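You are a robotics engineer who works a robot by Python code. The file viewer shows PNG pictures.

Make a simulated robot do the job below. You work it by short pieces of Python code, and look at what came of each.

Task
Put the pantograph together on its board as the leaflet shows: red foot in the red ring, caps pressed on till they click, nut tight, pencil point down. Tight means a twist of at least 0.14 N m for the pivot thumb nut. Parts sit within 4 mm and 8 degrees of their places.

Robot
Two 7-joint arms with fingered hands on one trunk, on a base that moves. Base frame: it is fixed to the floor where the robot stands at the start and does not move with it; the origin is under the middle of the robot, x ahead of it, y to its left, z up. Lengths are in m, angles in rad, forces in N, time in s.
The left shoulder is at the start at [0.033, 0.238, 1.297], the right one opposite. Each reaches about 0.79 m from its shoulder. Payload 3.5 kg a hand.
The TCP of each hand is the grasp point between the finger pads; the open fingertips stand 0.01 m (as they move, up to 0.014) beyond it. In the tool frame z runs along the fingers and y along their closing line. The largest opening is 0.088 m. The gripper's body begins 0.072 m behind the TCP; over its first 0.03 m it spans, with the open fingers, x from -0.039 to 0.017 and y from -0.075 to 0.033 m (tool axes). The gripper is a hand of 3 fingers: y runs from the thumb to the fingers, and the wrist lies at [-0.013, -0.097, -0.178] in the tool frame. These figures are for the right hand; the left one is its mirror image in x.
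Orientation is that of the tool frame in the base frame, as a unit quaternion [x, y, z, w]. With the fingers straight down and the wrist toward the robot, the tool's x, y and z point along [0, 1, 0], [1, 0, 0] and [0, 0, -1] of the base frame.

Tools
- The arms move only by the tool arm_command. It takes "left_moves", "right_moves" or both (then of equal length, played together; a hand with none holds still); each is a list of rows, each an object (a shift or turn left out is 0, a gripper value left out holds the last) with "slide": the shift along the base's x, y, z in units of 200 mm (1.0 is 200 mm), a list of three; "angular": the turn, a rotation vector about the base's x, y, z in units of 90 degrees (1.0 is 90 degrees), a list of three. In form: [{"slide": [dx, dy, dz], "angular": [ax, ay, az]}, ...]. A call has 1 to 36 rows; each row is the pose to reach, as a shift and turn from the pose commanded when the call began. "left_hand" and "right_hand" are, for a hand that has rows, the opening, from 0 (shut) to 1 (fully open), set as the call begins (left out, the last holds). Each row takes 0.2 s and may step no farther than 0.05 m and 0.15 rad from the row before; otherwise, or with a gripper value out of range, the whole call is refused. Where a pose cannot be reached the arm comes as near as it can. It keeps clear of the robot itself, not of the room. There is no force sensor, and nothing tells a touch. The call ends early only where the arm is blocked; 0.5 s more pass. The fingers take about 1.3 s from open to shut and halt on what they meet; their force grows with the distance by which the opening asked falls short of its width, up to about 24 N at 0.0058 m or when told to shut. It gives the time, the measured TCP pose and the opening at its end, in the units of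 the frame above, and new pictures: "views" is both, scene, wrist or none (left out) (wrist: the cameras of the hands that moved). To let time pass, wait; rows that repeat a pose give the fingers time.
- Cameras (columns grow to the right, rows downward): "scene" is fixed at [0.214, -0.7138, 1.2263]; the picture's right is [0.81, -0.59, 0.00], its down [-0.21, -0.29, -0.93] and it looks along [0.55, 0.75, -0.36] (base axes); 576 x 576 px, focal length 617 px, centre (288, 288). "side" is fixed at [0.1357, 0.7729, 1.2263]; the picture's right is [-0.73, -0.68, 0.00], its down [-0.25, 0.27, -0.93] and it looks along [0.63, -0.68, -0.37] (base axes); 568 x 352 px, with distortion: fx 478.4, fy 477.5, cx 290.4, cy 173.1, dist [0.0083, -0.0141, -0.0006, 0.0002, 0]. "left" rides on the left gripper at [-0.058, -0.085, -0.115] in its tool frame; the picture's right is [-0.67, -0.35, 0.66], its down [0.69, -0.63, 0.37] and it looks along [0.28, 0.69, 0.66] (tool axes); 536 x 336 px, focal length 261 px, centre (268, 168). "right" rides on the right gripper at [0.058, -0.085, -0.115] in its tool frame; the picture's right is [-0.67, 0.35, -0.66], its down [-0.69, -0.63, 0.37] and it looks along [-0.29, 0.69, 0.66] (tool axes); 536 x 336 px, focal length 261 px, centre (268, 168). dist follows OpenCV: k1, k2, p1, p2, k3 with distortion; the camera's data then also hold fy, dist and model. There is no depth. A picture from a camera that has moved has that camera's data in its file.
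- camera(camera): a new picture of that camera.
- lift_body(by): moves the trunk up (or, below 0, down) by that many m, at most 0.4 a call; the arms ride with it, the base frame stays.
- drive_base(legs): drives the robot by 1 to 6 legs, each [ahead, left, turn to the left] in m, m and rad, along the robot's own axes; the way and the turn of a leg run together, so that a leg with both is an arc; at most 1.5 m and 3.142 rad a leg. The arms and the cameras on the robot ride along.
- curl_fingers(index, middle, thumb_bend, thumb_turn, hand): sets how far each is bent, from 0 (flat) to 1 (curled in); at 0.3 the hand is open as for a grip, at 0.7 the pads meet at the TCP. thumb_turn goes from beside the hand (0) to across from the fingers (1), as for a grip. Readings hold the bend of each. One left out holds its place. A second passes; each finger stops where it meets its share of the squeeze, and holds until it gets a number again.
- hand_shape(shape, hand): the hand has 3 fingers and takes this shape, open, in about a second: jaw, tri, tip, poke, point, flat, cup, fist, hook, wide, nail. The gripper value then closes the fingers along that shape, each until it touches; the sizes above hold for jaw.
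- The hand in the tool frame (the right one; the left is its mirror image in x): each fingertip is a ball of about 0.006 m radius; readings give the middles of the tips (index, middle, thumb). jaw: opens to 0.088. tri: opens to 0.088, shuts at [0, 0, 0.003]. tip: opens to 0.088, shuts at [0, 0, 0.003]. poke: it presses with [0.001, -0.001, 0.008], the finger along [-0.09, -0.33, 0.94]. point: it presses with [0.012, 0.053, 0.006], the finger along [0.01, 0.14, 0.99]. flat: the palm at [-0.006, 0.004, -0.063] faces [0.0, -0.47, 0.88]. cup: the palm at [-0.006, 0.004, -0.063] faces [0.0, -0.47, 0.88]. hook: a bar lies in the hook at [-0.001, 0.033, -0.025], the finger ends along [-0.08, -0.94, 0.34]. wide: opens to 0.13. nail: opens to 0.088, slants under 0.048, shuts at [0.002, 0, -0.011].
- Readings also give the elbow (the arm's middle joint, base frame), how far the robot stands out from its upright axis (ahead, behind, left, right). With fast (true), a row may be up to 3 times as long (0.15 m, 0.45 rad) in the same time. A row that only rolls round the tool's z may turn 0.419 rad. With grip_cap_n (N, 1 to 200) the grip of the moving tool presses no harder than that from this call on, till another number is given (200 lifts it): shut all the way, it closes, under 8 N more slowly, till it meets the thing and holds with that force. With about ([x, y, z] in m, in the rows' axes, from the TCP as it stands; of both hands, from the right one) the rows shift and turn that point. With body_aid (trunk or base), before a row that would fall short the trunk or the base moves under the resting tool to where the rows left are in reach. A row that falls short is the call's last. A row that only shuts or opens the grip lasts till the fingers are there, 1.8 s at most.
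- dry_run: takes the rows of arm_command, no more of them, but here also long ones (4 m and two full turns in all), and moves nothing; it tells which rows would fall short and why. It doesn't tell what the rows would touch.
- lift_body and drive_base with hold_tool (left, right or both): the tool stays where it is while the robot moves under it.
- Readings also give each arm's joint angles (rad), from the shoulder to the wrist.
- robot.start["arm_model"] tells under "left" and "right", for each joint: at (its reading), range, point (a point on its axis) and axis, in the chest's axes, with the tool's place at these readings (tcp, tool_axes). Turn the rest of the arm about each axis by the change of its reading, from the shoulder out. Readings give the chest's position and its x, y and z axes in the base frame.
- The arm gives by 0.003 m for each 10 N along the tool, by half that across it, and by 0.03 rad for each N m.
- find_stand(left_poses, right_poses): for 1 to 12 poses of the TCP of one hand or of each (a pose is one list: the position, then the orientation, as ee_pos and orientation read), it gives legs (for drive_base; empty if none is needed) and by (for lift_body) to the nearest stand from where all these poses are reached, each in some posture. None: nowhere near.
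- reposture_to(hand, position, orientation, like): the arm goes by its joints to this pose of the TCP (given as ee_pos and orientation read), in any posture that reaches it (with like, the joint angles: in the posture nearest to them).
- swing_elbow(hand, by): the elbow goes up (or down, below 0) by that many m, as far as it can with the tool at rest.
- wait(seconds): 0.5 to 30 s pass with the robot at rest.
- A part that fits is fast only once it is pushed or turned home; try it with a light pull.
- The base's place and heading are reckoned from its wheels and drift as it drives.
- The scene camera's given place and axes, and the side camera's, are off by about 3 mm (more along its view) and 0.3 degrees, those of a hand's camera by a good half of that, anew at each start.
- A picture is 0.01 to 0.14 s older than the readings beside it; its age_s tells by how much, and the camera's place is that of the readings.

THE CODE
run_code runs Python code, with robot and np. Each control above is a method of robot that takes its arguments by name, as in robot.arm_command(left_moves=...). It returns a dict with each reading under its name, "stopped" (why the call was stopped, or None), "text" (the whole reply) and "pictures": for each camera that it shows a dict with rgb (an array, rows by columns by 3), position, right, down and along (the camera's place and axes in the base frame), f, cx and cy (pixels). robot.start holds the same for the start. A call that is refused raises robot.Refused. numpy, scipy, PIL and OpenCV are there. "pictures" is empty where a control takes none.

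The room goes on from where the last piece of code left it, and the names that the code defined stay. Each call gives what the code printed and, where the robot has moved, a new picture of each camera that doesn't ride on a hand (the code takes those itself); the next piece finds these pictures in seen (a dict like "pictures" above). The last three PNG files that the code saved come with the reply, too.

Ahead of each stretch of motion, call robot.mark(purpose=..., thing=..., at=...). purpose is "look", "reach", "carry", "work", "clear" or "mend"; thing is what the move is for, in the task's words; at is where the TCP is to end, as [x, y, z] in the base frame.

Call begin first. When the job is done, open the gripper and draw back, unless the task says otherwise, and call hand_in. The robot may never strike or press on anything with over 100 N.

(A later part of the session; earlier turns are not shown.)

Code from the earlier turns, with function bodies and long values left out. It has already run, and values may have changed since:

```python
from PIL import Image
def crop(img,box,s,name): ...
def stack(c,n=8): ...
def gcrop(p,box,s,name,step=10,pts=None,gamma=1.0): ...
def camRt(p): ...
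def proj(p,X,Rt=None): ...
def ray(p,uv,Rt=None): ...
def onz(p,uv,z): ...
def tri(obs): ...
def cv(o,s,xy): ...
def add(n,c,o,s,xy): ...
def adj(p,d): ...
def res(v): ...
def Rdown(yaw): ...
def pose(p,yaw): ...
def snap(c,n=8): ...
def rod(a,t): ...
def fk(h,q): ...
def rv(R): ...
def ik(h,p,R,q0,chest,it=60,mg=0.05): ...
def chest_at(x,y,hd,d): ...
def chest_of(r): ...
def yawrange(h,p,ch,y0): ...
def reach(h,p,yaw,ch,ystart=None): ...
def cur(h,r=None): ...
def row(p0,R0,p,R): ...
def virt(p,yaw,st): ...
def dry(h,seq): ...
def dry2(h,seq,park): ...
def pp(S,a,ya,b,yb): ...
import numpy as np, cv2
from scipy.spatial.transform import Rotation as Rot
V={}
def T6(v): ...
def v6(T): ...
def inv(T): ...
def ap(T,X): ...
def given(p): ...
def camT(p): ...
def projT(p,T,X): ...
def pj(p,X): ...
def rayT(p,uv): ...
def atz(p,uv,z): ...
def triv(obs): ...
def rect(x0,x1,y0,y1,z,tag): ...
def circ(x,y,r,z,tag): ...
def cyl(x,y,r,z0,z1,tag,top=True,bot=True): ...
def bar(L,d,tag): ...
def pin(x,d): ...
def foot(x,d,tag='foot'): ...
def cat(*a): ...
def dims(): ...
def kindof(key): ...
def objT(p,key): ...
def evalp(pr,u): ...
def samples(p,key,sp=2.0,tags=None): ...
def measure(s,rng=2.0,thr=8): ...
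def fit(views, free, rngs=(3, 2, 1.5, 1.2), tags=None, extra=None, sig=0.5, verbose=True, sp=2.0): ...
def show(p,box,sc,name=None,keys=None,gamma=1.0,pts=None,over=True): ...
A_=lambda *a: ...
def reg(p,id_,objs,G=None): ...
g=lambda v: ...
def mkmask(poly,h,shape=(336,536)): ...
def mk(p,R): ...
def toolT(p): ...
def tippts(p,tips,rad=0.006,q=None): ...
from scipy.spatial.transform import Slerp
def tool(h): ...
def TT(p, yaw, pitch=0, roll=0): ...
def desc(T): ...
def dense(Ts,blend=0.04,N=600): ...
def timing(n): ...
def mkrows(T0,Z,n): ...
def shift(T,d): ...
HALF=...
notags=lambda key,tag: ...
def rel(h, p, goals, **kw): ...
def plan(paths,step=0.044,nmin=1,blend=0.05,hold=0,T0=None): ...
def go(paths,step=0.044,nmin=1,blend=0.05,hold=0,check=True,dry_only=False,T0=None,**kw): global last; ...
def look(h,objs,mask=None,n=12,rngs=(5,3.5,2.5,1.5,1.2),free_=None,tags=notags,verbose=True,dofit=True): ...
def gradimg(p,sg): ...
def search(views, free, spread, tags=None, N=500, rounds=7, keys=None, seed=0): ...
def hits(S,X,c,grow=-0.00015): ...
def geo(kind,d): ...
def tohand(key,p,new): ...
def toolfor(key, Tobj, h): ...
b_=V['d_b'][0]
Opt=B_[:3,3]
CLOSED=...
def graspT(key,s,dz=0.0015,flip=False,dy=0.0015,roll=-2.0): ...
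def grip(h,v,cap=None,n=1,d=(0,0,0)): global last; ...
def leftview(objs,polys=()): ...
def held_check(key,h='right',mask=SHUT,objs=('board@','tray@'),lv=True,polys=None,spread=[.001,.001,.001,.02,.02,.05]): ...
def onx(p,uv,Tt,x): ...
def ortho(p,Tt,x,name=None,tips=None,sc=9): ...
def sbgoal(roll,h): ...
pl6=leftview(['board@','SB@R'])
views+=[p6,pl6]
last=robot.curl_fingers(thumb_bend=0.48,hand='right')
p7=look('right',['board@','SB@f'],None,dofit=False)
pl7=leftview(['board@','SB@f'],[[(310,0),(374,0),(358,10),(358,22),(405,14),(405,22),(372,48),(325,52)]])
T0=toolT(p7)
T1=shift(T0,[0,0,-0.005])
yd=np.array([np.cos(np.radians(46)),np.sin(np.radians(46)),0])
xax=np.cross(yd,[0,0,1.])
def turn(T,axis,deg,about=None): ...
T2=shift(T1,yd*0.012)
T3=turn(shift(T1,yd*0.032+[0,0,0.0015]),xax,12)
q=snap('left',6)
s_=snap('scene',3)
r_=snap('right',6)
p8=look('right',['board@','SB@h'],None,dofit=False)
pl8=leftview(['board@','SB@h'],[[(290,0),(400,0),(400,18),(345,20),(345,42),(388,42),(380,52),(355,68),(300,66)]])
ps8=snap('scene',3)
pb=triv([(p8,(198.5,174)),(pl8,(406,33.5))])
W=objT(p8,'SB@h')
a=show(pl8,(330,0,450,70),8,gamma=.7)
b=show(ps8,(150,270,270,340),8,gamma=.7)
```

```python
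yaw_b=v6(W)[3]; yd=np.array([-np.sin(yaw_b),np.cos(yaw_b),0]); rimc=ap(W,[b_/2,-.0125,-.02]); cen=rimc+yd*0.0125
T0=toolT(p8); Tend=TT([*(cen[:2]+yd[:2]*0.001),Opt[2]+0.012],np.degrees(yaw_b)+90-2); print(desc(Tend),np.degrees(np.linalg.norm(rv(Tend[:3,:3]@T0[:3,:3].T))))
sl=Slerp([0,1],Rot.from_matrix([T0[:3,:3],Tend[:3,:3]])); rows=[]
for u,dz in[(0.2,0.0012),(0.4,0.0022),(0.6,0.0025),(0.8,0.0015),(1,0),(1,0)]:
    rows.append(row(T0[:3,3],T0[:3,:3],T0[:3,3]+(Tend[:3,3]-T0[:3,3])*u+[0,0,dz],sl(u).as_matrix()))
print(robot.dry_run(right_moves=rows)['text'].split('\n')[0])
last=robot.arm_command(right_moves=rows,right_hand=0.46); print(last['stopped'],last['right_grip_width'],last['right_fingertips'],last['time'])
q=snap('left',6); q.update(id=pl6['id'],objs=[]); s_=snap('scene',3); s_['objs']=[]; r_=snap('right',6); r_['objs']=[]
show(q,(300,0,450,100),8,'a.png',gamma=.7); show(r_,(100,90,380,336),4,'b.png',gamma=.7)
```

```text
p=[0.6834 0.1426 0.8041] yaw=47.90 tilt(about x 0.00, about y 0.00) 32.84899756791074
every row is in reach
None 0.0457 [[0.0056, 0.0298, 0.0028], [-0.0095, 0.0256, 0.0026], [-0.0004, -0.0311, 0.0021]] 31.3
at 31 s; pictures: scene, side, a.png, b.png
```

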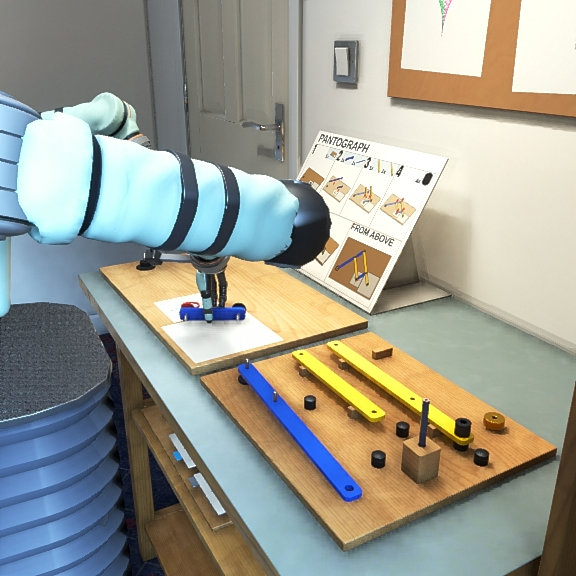

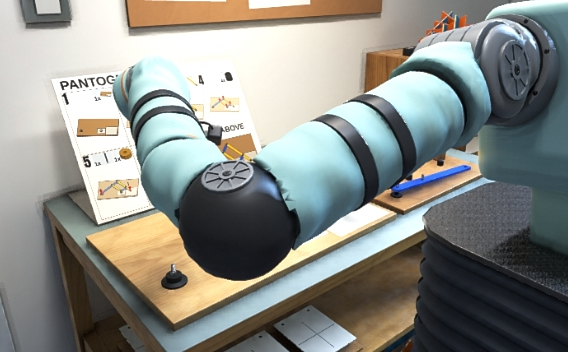

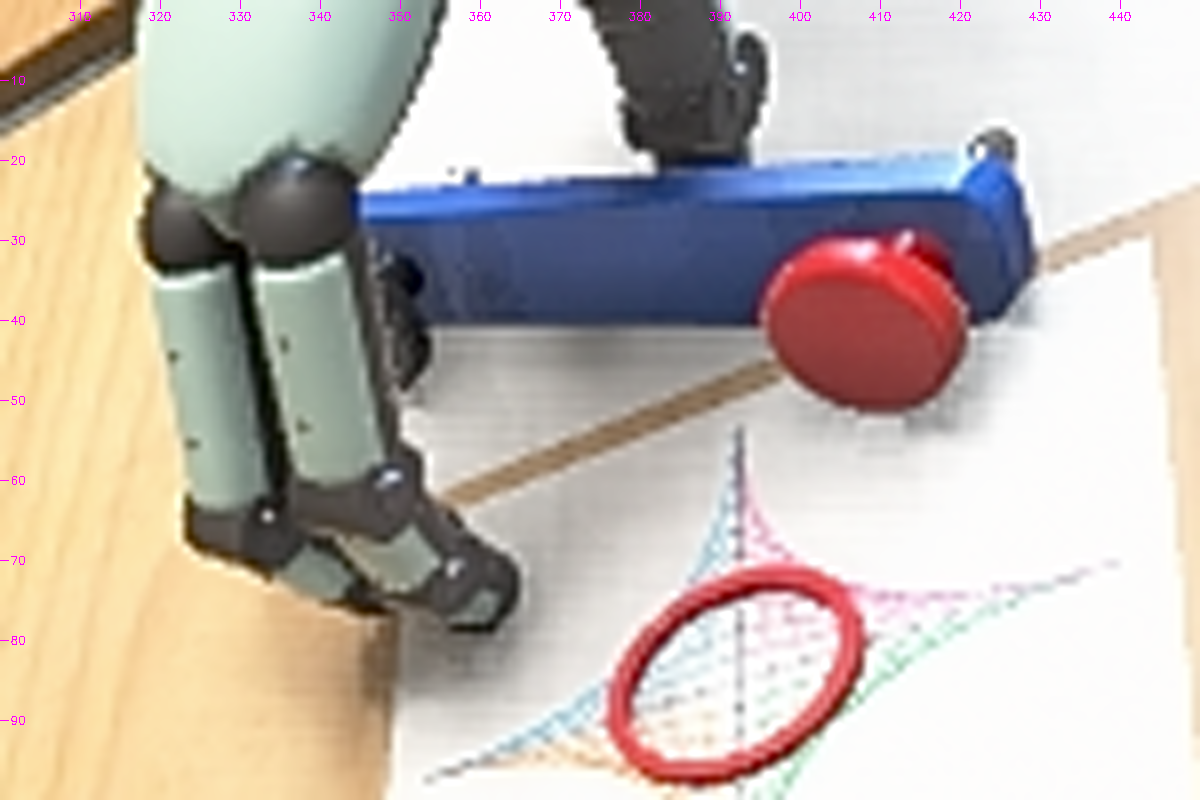

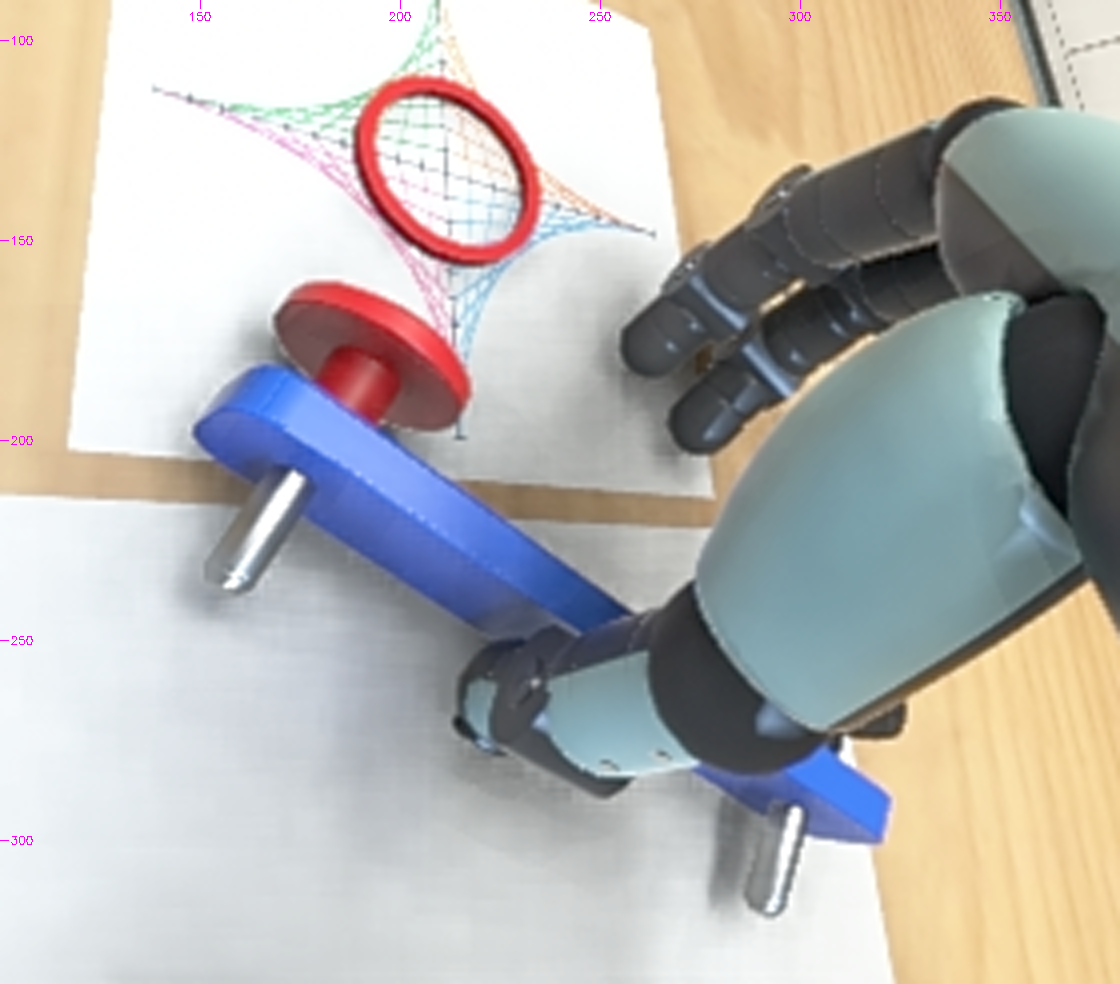

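```python
p9=look('right',['board@','SB@i'],HALF,dofit=False); p9['mask']|=mkmask([(210,250),(212,282),(260,292),(330,280),(330,250)],'right')
pl9=leftview(['board@','SB@i'],[[(312,0),(358,0),(346,24),(350,55),(368,68),(362,82),(320,72)],[(368,0),(400,0),(398,22),(376,22)]])
ps9=snap('scene',3); ps9['objs']=['SB@i']; ps9['mask']=np.zeros((576,576),bool); ps9['mask'][250:325,198:217]=True
pb=triv([(p9,(173,208)),(pl9,(420,29))]); V['SB@i']=np.r_[atz(p9,(173,209),Opt[2]+0.011),np.radians([-40,0,96])]; print(pb,V['SB@i'])
fit([p9,pl9],{'n_'+v['id']:None for v in(p9,pl9)},rngs=(5,4,3,2,1.2),tags=lambda k,t:k=='board@' and t!='stud')
for i in range(2): print(search([p9,pl9,ps9],[('SB@i',i) for i in range(6)],np.array([.002,.002,.001,.08,.02,.04])/(1+2*i),keys=['SB@i'],tags=notags,N=1000,rounds=9))
G,SD=fit([p9,pl9,ps9],{'SB@i':None},rngs=(2,1.5,1.2),tags=lambda k,t:k=='SB@i')
W=objT(p9,'SB@i'); print(desc(toolT(p9)),v6(W)[:3],np.degrees(v6(W)[3:])); print('rims',ap(W,[[0,-.0127,-.02],[b_,-.0127,-.02],[0,-.011,0]])-[0,0,Opt[2]])
print('tips',ap(toolT(p9),last['right_fingertips'])-[0,0,Opt[2]],ap(inv(W)@toolT(p9),last['right_fingertips']))
show(pl9,(330,0,450,70),10,'a.png',gamma=.7); show(p9,(140,150,260,260),10,'b.png',gamma=.7)
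```

```text
[0.6309 0.1463 0.8026] [ 0.6316  0.1455  0.8031 -0.6981  0.      1.6755]
  right24 board@:363/0.31
  left25 board@:383/0.23
0.535158844672781
0.5383053182679134
  right24 SB@i:290/0.29
  left25 SB@i:141/0.25
  scene SB@i:132/0.31
p=[0.682  0.1417 0.805 ] yaw=47.80 tilt(about x -0.26, about y -0.22) [0.632  0.1455 0.8035] [-35.8459  -0.0363  96.9985]
rims [[0.6445 0.1629 0.0013]
 [0.7145 0.1123 0.0013]
 [0.6328 0.1466 0.0005]]
tips [[0.6978 0.1676 0.0102]
 [0.7062 0.1543 0.0105]
 [0.6614 0.1184 0.0107]] [[ 0.0405 -0.0081 -0.0559]
 [ 0.055  -0.0072 -0.0501]
 [ 0.0397 -0.0002  0.0048]]
at 31 s; pictures: a.png, b.png
```

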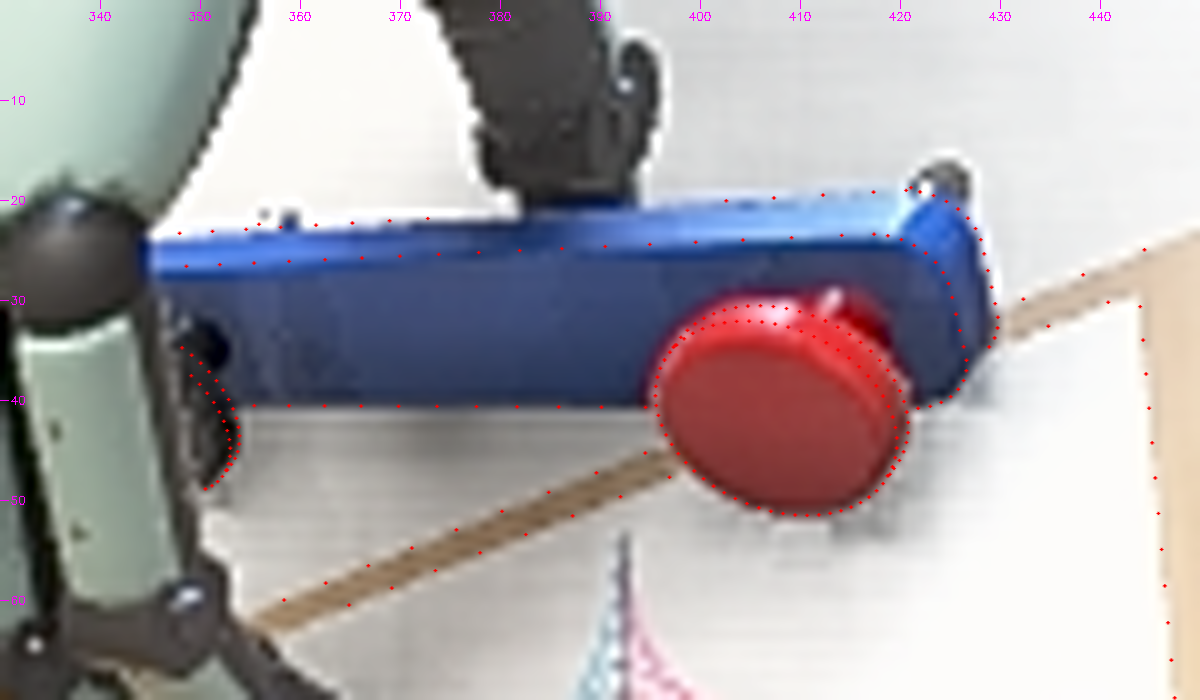

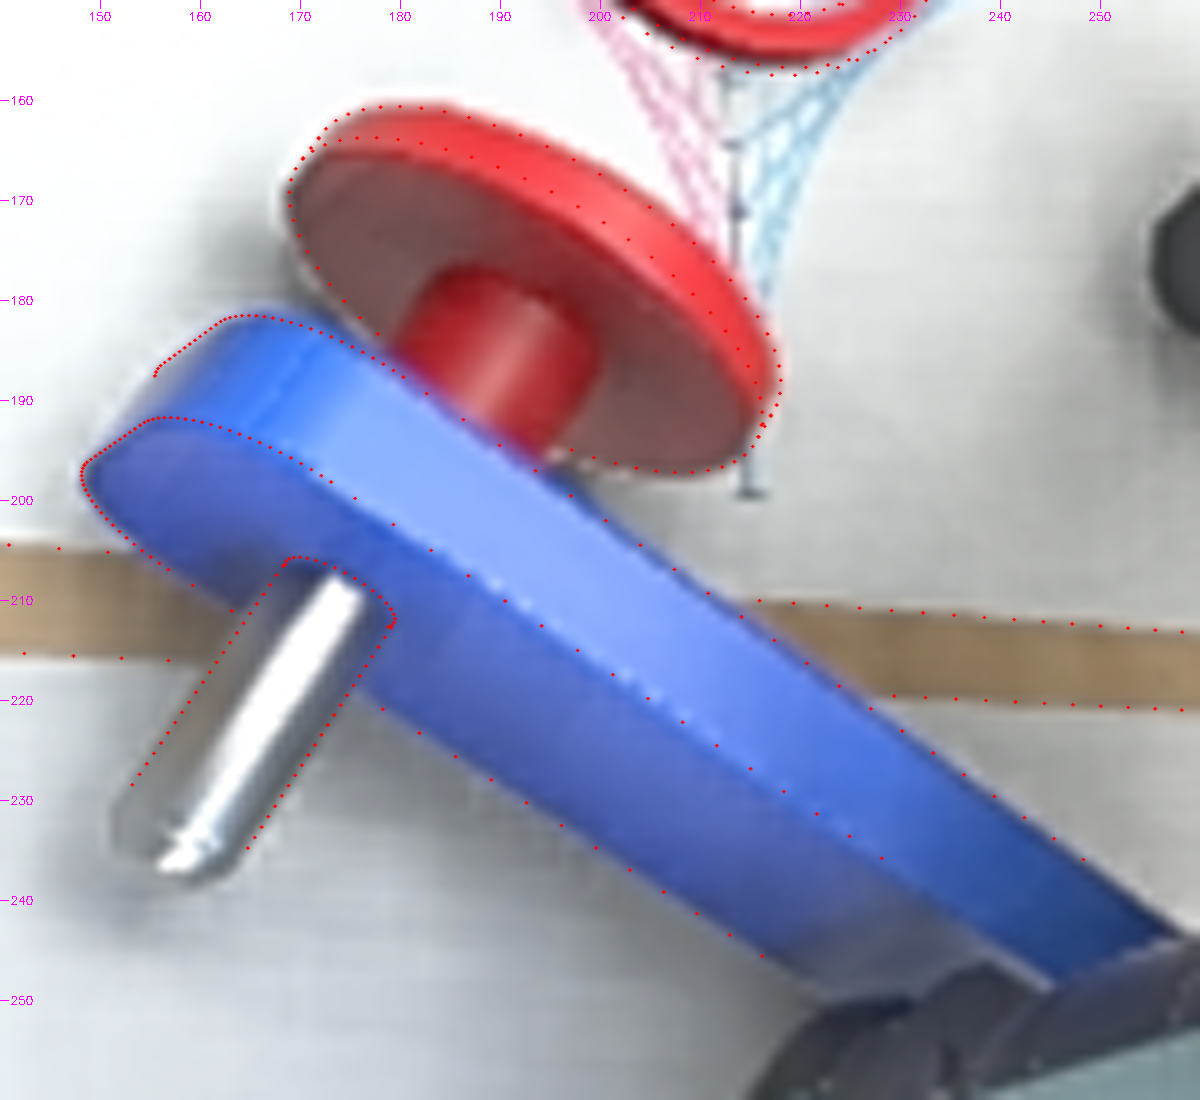

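```python
views+=[p9,pl9]
yaw_b=v6(W)[3]; yd=np.array([-np.sin(yaw_b),np.cos(yaw_b),0]); xb=np.array([np.cos(yaw_b),np.sin(yaw_b),0])
Tp=TT(ap(W,[0.042,0.0075,-0.0045]),np.degrees(yaw_b)+90); print(desc(Tp))
rimc=ap(W,[b_/2,-.0127,-.02]); rimc[2]=Opt[2]+0.0007
Tr=shift(turn(Tp,xb,-42,about=rimc),[0,0,0.001]); print(desc(Tr))
go({'right':[Tp,Tr,shift(turn(Tr,xb,15),yd*0.022)]},T0={'right':toolT(p9)},dry_only=True,step=0.03,blend=0)
robot.mark(purpose='mend',thing='short blue bar',at=[float(v) for v in Tp[:3,3]])
go({'right':[shift(toolT(p9),-yd*0.008+[0,0,0.002]),Tp]},T0={'right':toolT(p9)},step=0.012,blend=0.01)
p10=look('right',['board@','SB@i'],HALF); print(toolT(p10)[:3,3]-Tp[:3,3]); print(ap(inv(W)@toolT(p10),last['right_fingertips']))
show(p10,(100,90,380,336),4,'b.png',gamma=.7)
```

```text
p=[0.6681 0.1238 0.8115] yaw=54.15 tilt(about x 0.00, about y 0.00)
p=[0.6782 0.1377 0.8197] yaw=54.15 tilt(about x 42.00, about y 0.00)
15 every row is in reach
right p=[0.669  0.1237 0.8113] yaw=54.28 tilt(about x 0.14, about y 0.20) | err mm [ 0.9  -0.05 -0.26] mrad [0.  4.3 2.2] | ee-cam [-0.8  0.9 -0.8] w 0.0406 elbow [0.5798, -0.2394, 1.0618] tips [[0.005, 0.0267, 0.0041], [-0.0095, 0.0256, 0.0026], [0.0001, -0.0266, 0.0025]]
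t 32.9 chest [0.271, 0.0347, 1.1365] base [0.2533, 0.0376, -0.162]
  right26 board@:340/0.26 SB@i:84/0.40
right26 n [-0.0012 -0.0002  0.0003 -0.0003  0.0014  0.0016] sd [0.0001 0.0001 0.0001 0.0006 0.0006 0.0006] p=[0.6684 0.1244 0.8106] yaw=54.32 tilt(about x 0.03, about y 0.17)
[ 0.0003  0.0006 -0.001 ]
[[ 0.0368 -0.0008 -0.0311]
 [ 0.0513  0.0007 -0.0302]
 [ 0.0419  0.0072  0.0216]]
at 33 s; pictures: scene, side, b.png
```

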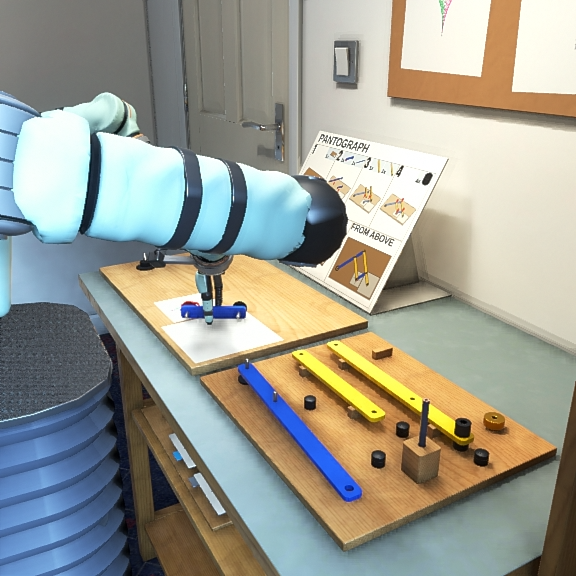

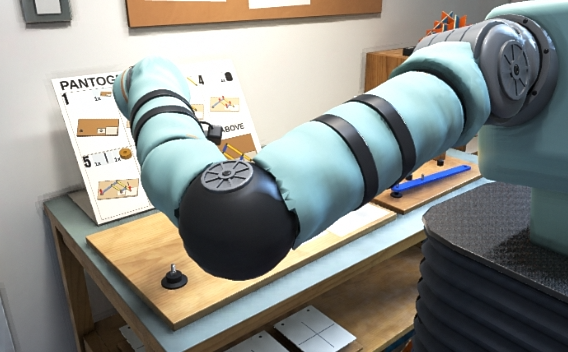

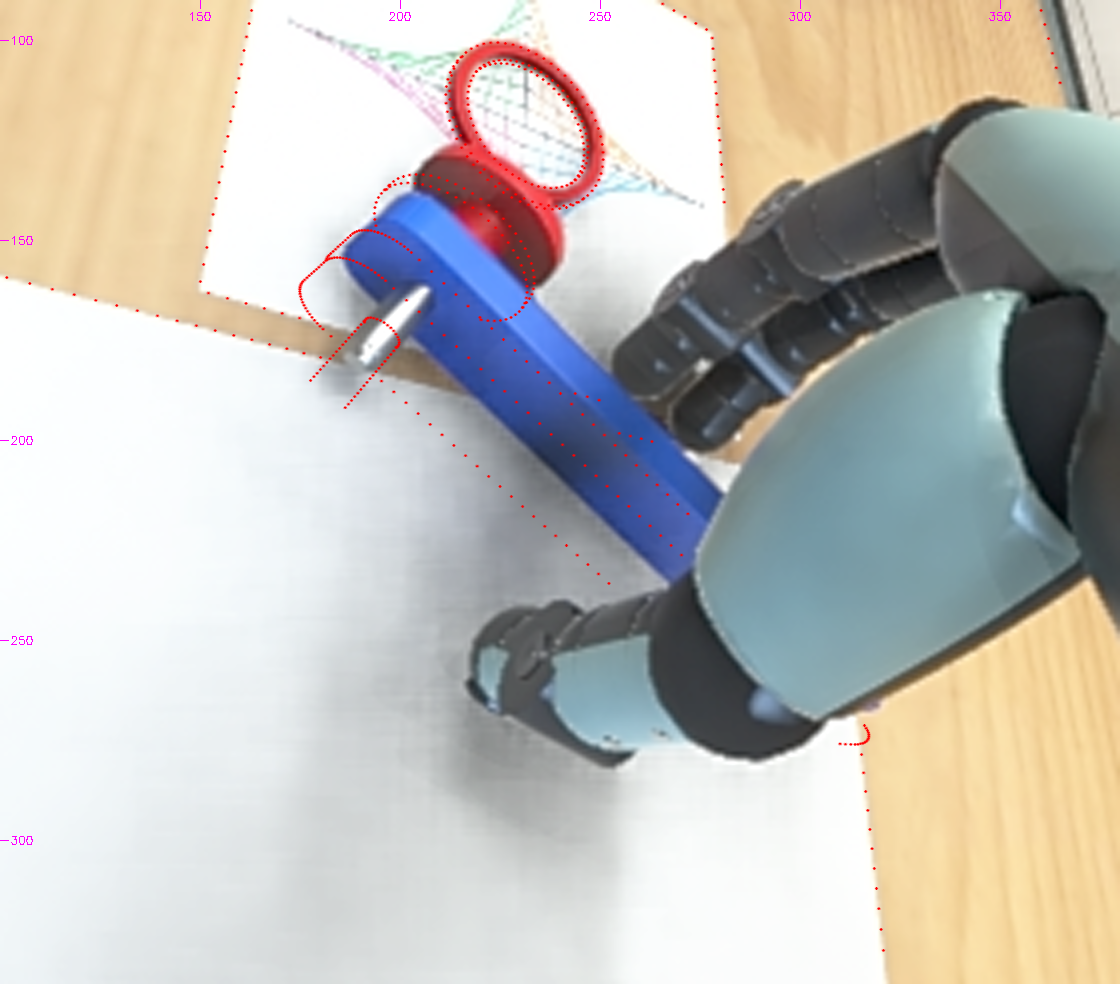

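```python
def refit(key,vs,spread=[.004,.004,.0005,.08,.01,.02],idx=range(6),N=900,cam=True):
    if cam: fit([v for v in vs if 'id' in v],{'n_'+v['id']:None for v in vs if 'id' in v},rngs=(4,3,2,1.2),tags=lambda k,t:k!=key and t!='stud',verbose=False)
    for i in range(2): sc=search(vs,[(key,j) for j in idx],np.array(spread)[list(idx)]/(1+2*i),keys=[key],tags=notags,N=N,rounds=8,seed=i)
    G,SD=fit(vs,{key:list(idx)},rngs=(2,1.5,1.2),tags=lambda k,t:k==key and t!='stud')
    W=objT(vs[0],key); print(key,'score %.2f'%sc,v6(W)[:3],np.degrees(v6(W)[3:]),'sd',SD[key]); return W
V['SB@j']=V['SB@i']+[0.005,0.007,0,-0.1,0,0]; p10['objs']=['board@','SB@j']
pl10=leftview(['board@','SB@j'],[[(312,0),(372,0),(365,24),(365,45),(378,55),(372,66),(320,62)],[(368,0),(410,0),(405,12),(376,12)]])
W=refit('SB@j',[p10,pl10])
print(ap(inv(W)@toolT(p10),last['right_fingertips']))
show(pl10,(330,0,450,70),10,'a.png',gamma=.7); show(p10,(100,90,380,336),4,'b.png',gamma=.7)
```

```text
right26 SB@j:194/0.20
  left27 SB@j:111/0.24
SB@j score 0.54 [0.6379 0.1527 0.8035] [-37.4145   0.0809  97.979 ] sd [0.     0.0001 0.0001 0.0025 0.004  0.0038]
[[ 0.0356 -0.0001 -0.0228]
 [ 0.0501  0.0015 -0.0224]
 [ 0.0421  0.0089  0.0295]]
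at 33 s; pictures: a.png, b.png
```

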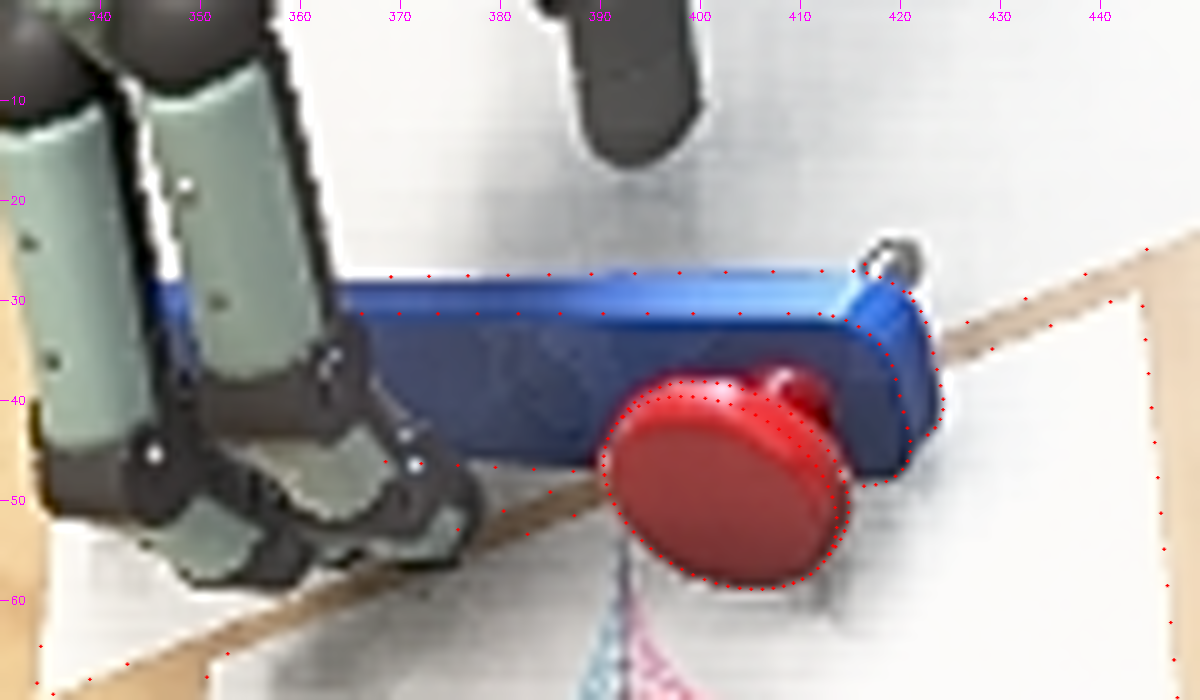

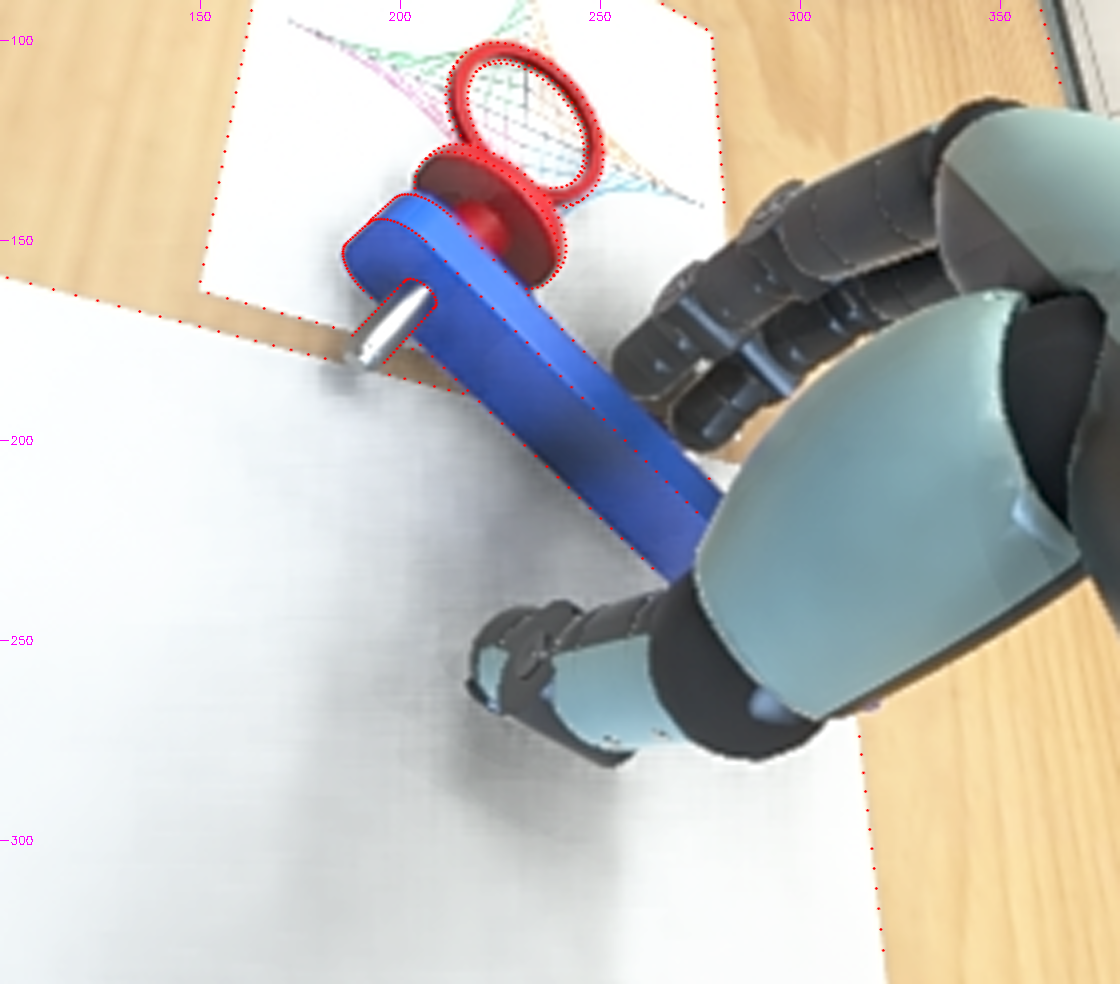

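```python
yaw_b=v6(W)[3]; yd=np.array([-np.sin(yaw_b),np.cos(yaw_b),0]); xb=np.array([np.cos(yaw_b),np.sin(yaw_b),0])
tgt=ap(W,[0.042,0.0078,-0.004]); d=tgt-toolT(p10)[:3,3]; print(d)
grip('right',0.0,cap=3,n=7,d=d)
V['SB@k']=V['SB@j'].copy()
p11=look('right',['board@','SB@k'],CLOSED,dofit=False)
pl11=leftview(['board@','SB@k'],[[(312,0),(410,0),(400,28),(388,45),(375,58),(320,62)]])
W=refit('SB@k',[p11,pl11],spread=[.003,.003,.001,.06,.03,.1]); print(desc(toolT(p11)))
print(ap(inv(W)@toolT(p11),last['right_fingertips']))
show(pl11,(330,0,450,70),10,'a.png',gamma=.7); show(p11,(100,90,380,336),4,'b.png',gamma=.7)
```

```text
[0.0046 0.005  0.0011]
grip right 0.002 [[0.0046, 0.0035, 0.0049], [-0.0092, 0.0058, 0.0031], [0.0005, -0.0108, 0.0038]] None t 34.8
  right28 SB@k:270/0.23
  left29 SB@k:96/0.17
SB@k score 0.54 [0.6353 0.1493 0.8037] [-34.4133  -0.0672  97.4931] sd [0.     0.     0.0001 0.001  0.0015 0.0033]
p=[0.6739 0.1307 0.8131] yaw=54.31 tilt(about x -0.01, about y 0.20)
[[ 0.0379  0.0032 -0.0105]
 [ 0.0517  0.0046 -0.0127]
 [ 0.0416  0.0061  0.0036]]
at 35 s; pictures: scene, side, a.png, b.png
```

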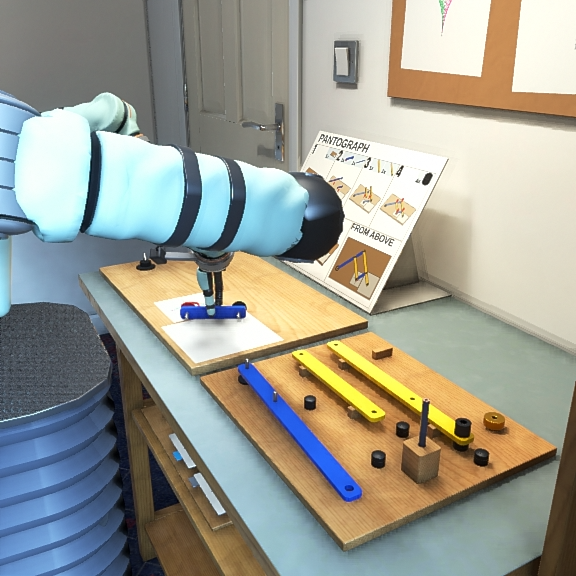

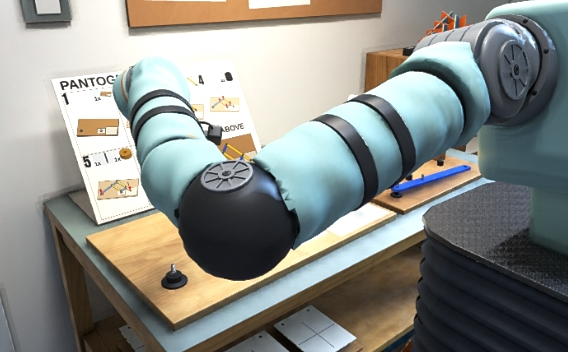

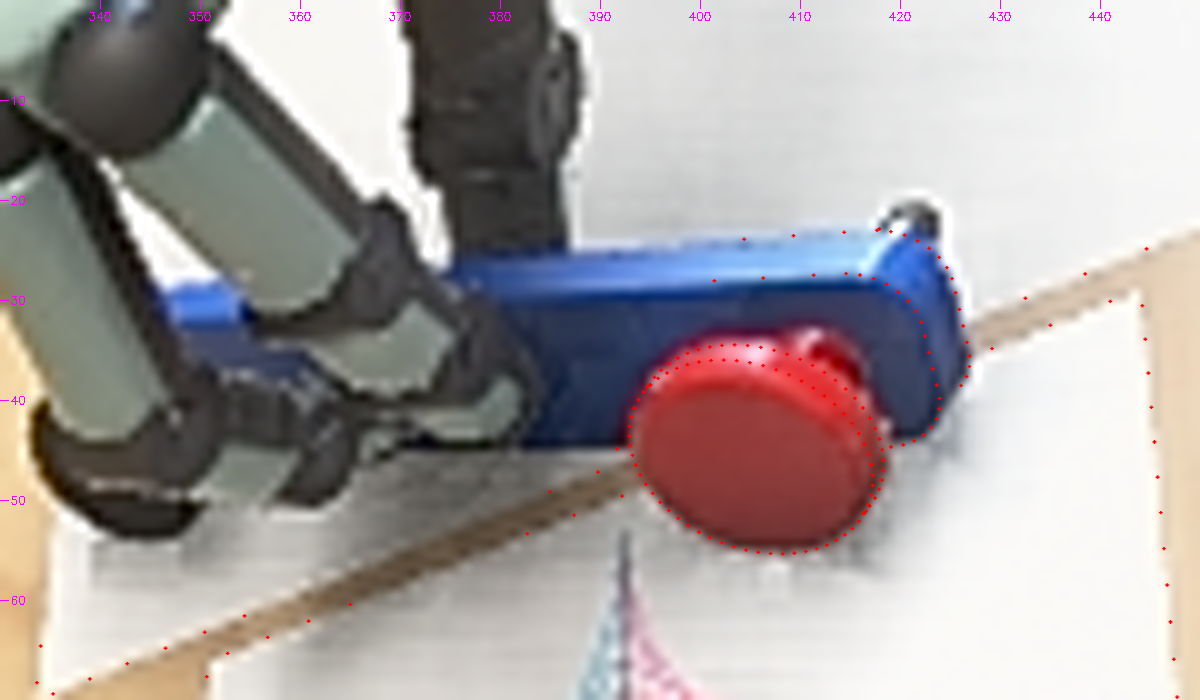

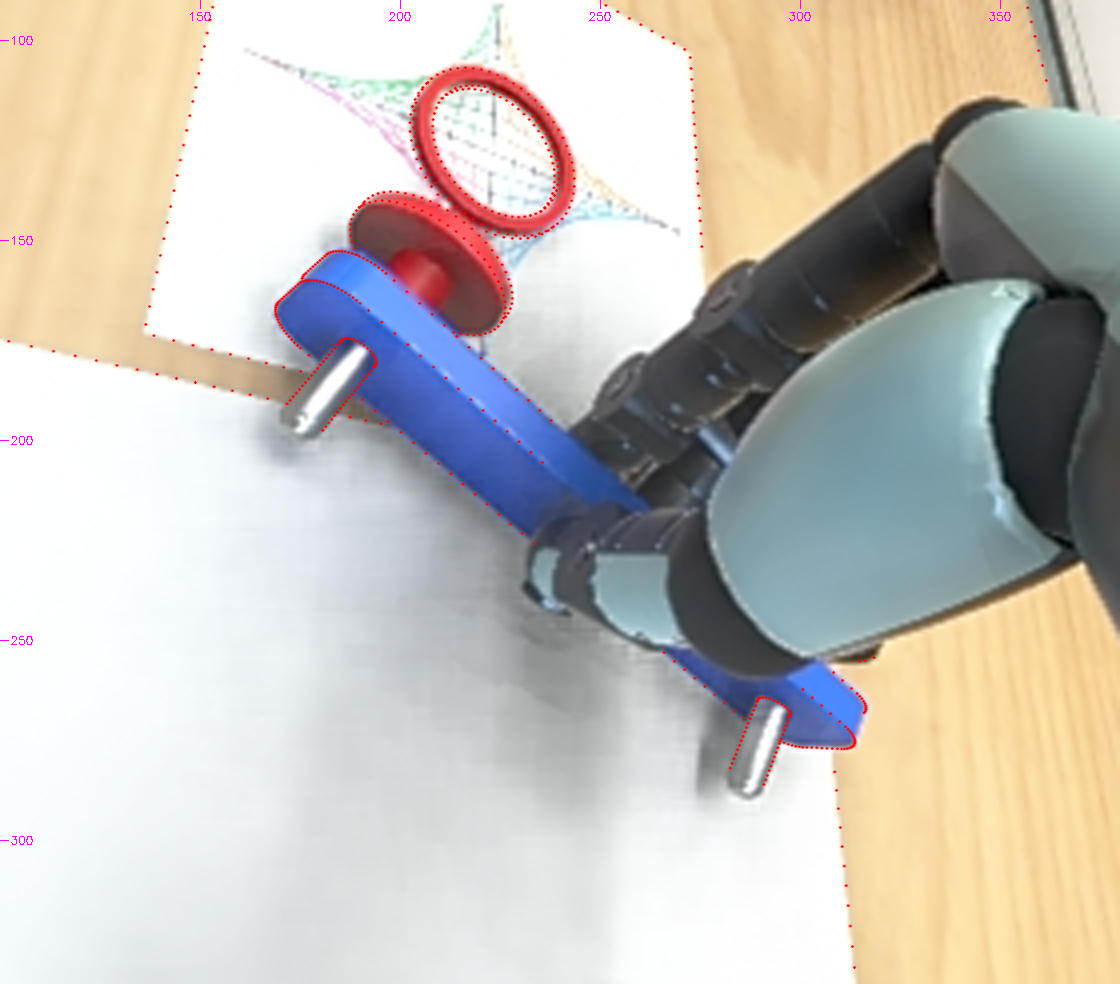

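```python
tohand('SB@k',p11,'SB@R')
yaw_b=v6(W)[3]; yd=np.array([-np.sin(yaw_b),np.cos(yaw_b),0]); xb=np.array([np.cos(yaw_b),np.sin(yaw_b),0])
T0=toolT(p11); rimc=ap(W,[b_/2,-.0127,-.0195]); print(rimc-Opt[2])
path=[shift(turn(T0,xb,-a,about=rimc),np.array([0,0,0.0004])*min(1,a/10)-yd*0.008*a/44) for a in(11,22,33,44)]
go({'right':path},T0={'right':T0},step=0.03,blend=0)
p12=look('right',['board@','SB@R'],CLOSED,dofit=False)
pl12=leftview(['board@','SB@R'],[[(290,0),(375,0),(372,60),(300,62)]]); pl12['with']={'right':p12}
ps12=snap('scene',3); ps12['objs']=['SB@R']; ps12['with']={'right':p12}; ps12['mask']=np.zeros((576,576),bool); ps12['mask'][250:325,200:216]=True
W=refit('SB@R',[p12,pl12,ps12],spread=[.001,.001,.001,.04,.03,.1]); print(desc(toolT(p12)))
print(ap(inv(W)@toolT(p12),last['right_fingertips']),'rims',ap(W,[[0,-.0127,-.0195],[b_,-.0127,-.0195]])-[0,0,Opt[2]],'tips',ap(toolT(p12),last['right_fingertips'])-[0,0,Opt[2]])
show(pl12,(330,0,450,70),10,'a.png',gamma=.7); show(p12,(100,90,380,336),4,'b.png',gamma=.7)
```

```text
[-0.1092 -0.6498  0.0016]
Traceback (most recent call last):
  File "code48", line 6, in <module>
    go({'right':path},T0={'right':T0},step=0.03,blend=0)
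    ~~^^^^^^^^^^^^^^^^^^^^^^^^^^^^^^^^^^^^^^^^^^^^^^^^^^
  File "code23", line 21, in go
    if not t.startswith('every row'): raise RuntimeError(t)
                                      ^^^^^^^^^^^^^^^^^^^^^
RuntimeError: right hand would fall short: row 10, 11 (row 10: the arm would meet the robot's body; short by 0.001 m and 0.052 rad; the last pose is in reach with the trunk moved by -0.1 m; with body_aid the robot looks for a place from which the rows are in reach)
right fingertips at the last pose, as now bent (base frame): [[0.674, 0.139, 0.811], [0.687, 0.133, 0.81], [0.672, 0.128, 0.822]]
at 35 s; pictures: scene, side
```

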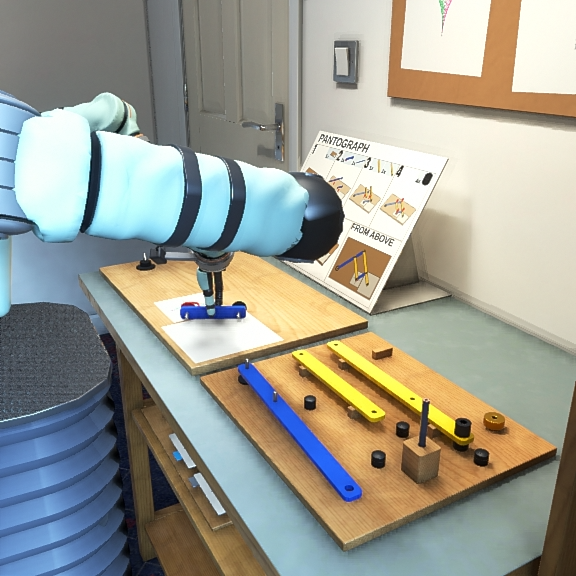

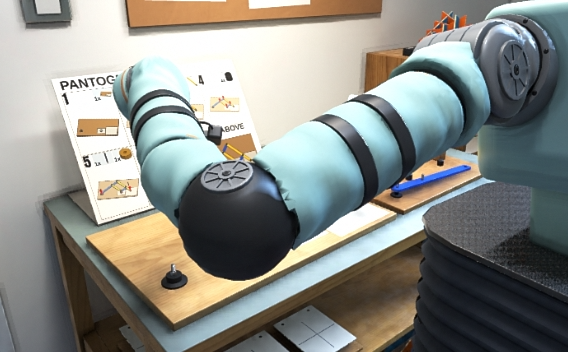

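```python
path=[shift(turn(T0,xb,-a,about=rimc),np.array([0,0,dz])-yd*0.025*a/44) for a,dz in((11,.0015),(22,.002),(33,.002),(44,0.0002))]
go({'right':path},T0={'right':T0},step=0.03,blend=0)
p12=look('right',['board@','SB@R'],CLOSED,dofit=False)
pl12=leftview(['board@','SB@R'],[[(290,0),(375,0),(372,50),(300,52)]]); pl12['with']={'right':p12}
ps12=snap('scene',3); ps12['objs']=['SB@R']; ps12['with']={'right':p12}; ps12['mask']=np.zeros((576,576),bool); ps12['mask'][250:325,200:216]=True
W=refit('SB@R',[p12,pl12,ps12],spread=[.001,.001,.001,.04,.03,.1]); print(desc(toolT(p12)))
print(ap(inv(W)@toolT(p12),last['right_fingertips']),'rims',ap(W,[[0,-.0127,-.0195],[b_,-.0127,-.0195]])-[0,0,Opt[2]],'tips',ap(toolT(p12),last['right_fingertips'])-[0,0,Opt[2]])
show(pl12,(330,0,450,70),10,'a.png',gamma=.7); show(p12,(100,90,380,336),4,'b.png',gamma=.7)
```

```text
right p=[0.6691 0.1229 0.8163] yaw=53.78 tilt(about x 44.08, about y -1.02) | err mm [-0.66 -1.61 -1.69] mrad [-1.5  1.2 -0.7] | ee-cam [-0.5 -0.4  0.5] w 0.0001 elbow [0.5579, -0.0774, 1.0889] tips [[0.0055, 0.0032, 0.0037], [-0.0098, 0.0043, 0.0035], [-0.0001, -0.0113, 0.0033]]
t 37.7 chest [0.2708, 0.0353, 1.1366] base [0.2533, 0.0376, -0.162]
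  right30 SB@R:284/0.18
  left31 SB@R:111/0.30
  scene SB@R:118/0.18
SB@R score 0.57 [0.6284 0.1376 0.8136] [-33.0207  -0.2528  57.1516] sd [0.0001 0.     0.0001 0.0009 0.0014 0.0029]
p=[0.6702 0.1243 0.8156] yaw=53.86 tilt(about x 43.94, about y -0.96)
[[ 0.0369  0.0037 -0.0114]
 [ 0.0522  0.0034 -0.012 ]
 [ 0.042   0.0068  0.0029]] rims [[0.6337 0.1455 0.0003]
 [0.7061 0.0984 0.0007]] tips [[0.6657 0.1272 0.0186]
 [0.6787 0.1191 0.0181]
 [0.6642 0.1158 0.029 ]]
at 38 s; pictures: scene, side, a.png, b.png
```

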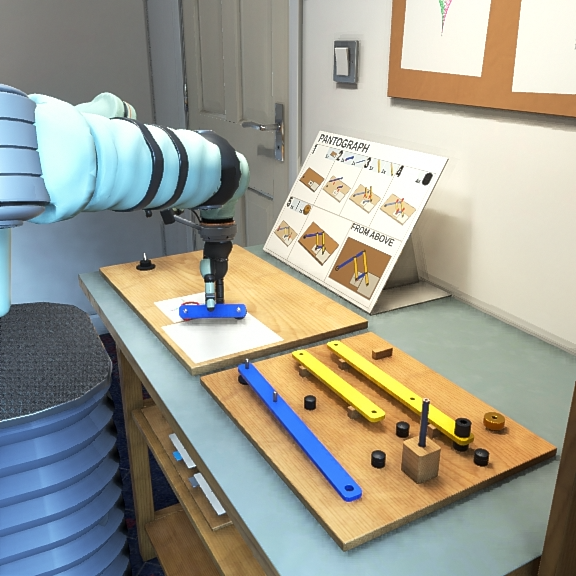

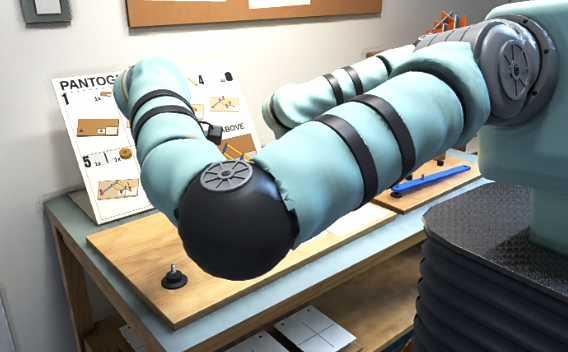

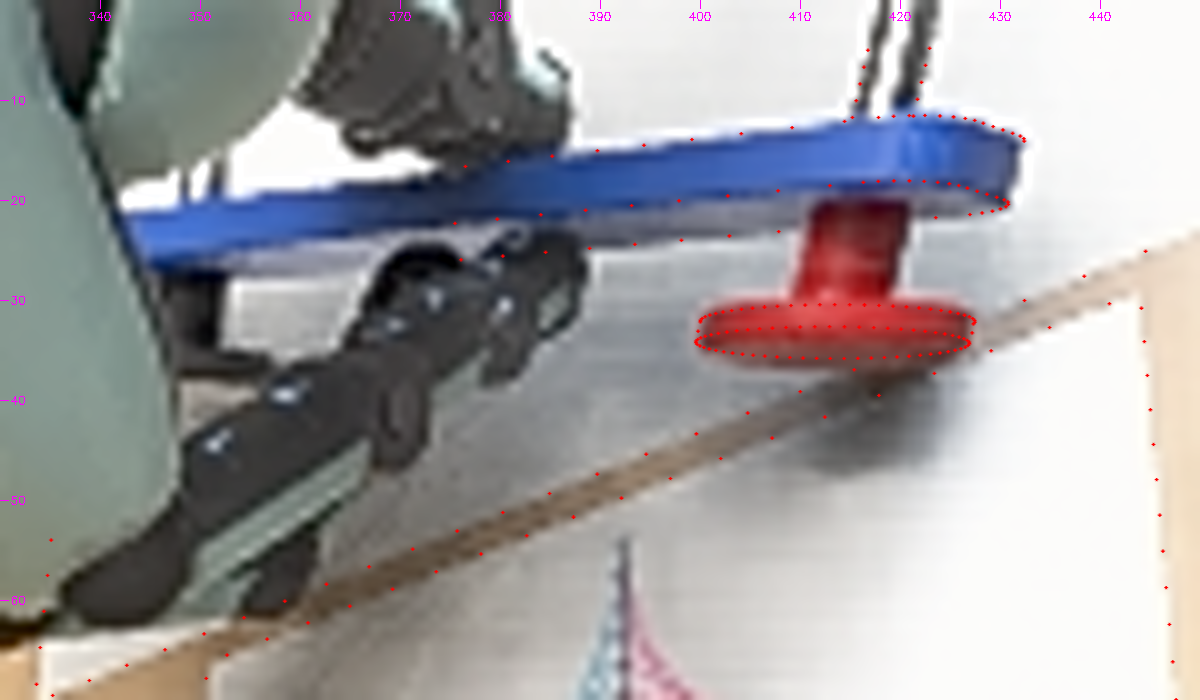

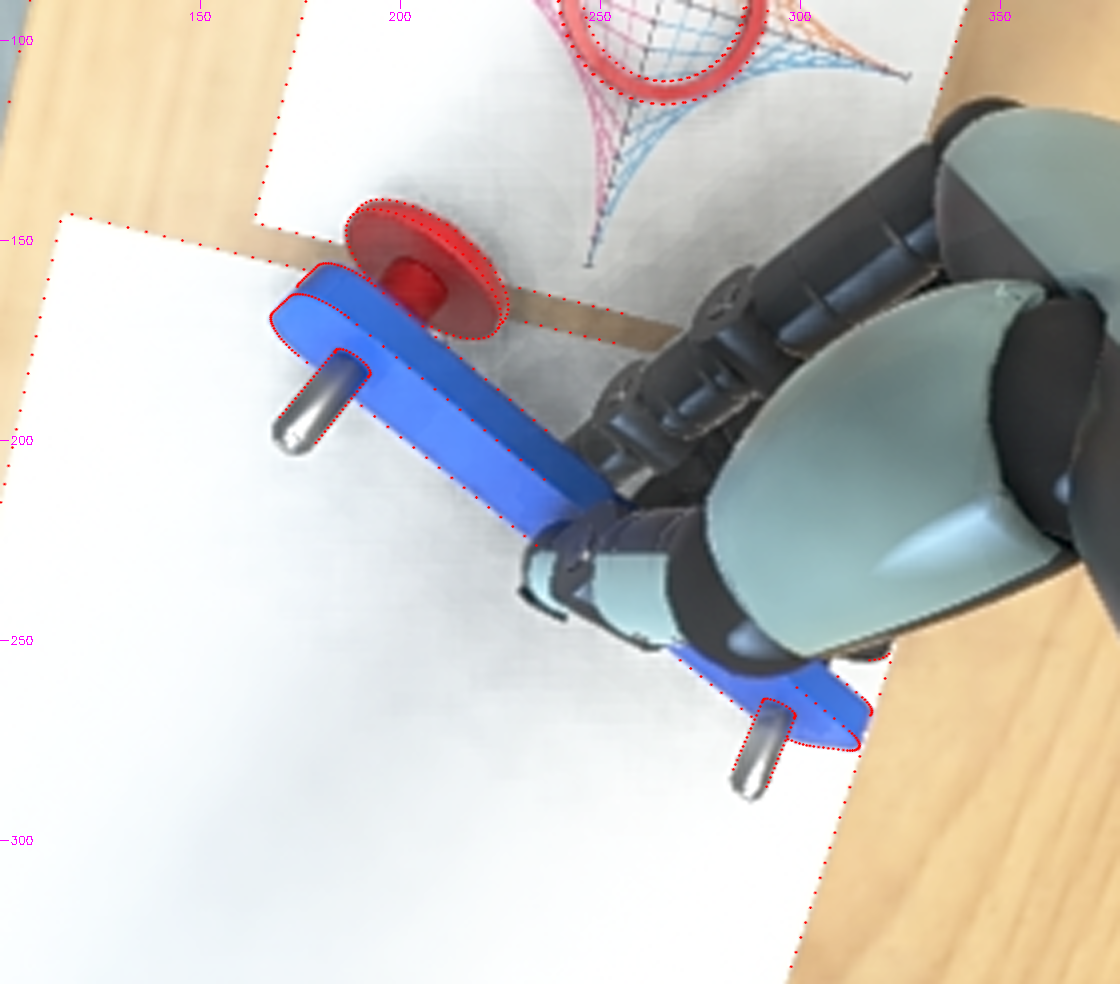

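```python
views+=[p11,p12]
print(last['right_bend'])
last=robot.curl_fingers(index=0.59,middle=0.59,hand='right'); print(last['right_fingertips'],last['right_bend'],last['stopped'])
V['SB@l']=v6(W)
p13=look('right',['board@','SB@l'],CLOSED,dofit=False); p13['mask']|=mkmask(HALF,'right')
pl13=leftview(['board@','SB@l'],[[(290,0),(388,0),(388,16),(350,16),(350,28),(385,28),(380,70),(300,70)]])
ps13=snap('scene',3); ps13['objs']=['SB@l']; ps13['mask']=ps12['mask']
W=refit('SB@l',[p13,pl13,ps13],spread=[.002,.002,.002,.04,.03,.15]); print(desc(toolT(p13)))
print(ap(inv(W)@toolT(p13),last['right_fingertips']),'rims',ap(W,[[0,-.0127,-.0195],[b_,-.0127,-.0195]])-[0,0,Opt[2]],'tips',ap(toolT(p13),last['right_fingertips'])-[0,0,Opt[2]])
show(pl13,(330,0,450,70),10,'a.png',gamma=.7); show(p13,(100,90,380,336),4,'b.png',gamma=.7)
```

```text
[0.7, 0.71, 0.69, 1.0]
[[0.0051, 0.0057, 0.0042], [-0.0097, 0.0073, 0.003], [0.0005, -0.0122, 0.0044]] [0.69, 0.69, 0.69, 1.0] None
  right32 SB@l:212/0.21
  left33 SB@l:130/0.36
  scene SB@l:122/0.20
SB@l score 0.57 [0.6295 0.1391 0.8142] [-32.9315  -0.2424  52.3259] sd [0.     0.     0.0001 0.0013 0.0017 0.0033]
p=[0.67   0.1245 0.815 ] yaw=53.85 tilt(about x 43.95, about y -1.00)
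[[ 0.0369  0.0018 -0.0128]
 [ 0.0518  0.0025 -0.0139]
 [ 0.0408  0.0035  0.0052]] rims [[0.6337 0.1455 0.0002]
 [0.7062 0.0985 0.0005]] tips [[0.6666 0.1284 0.0159]
 [0.6798 0.1214 0.0158]
 [0.6626 0.1152 0.0282]]
at 39 s; pictures: scene, side, a.png, b.png
```

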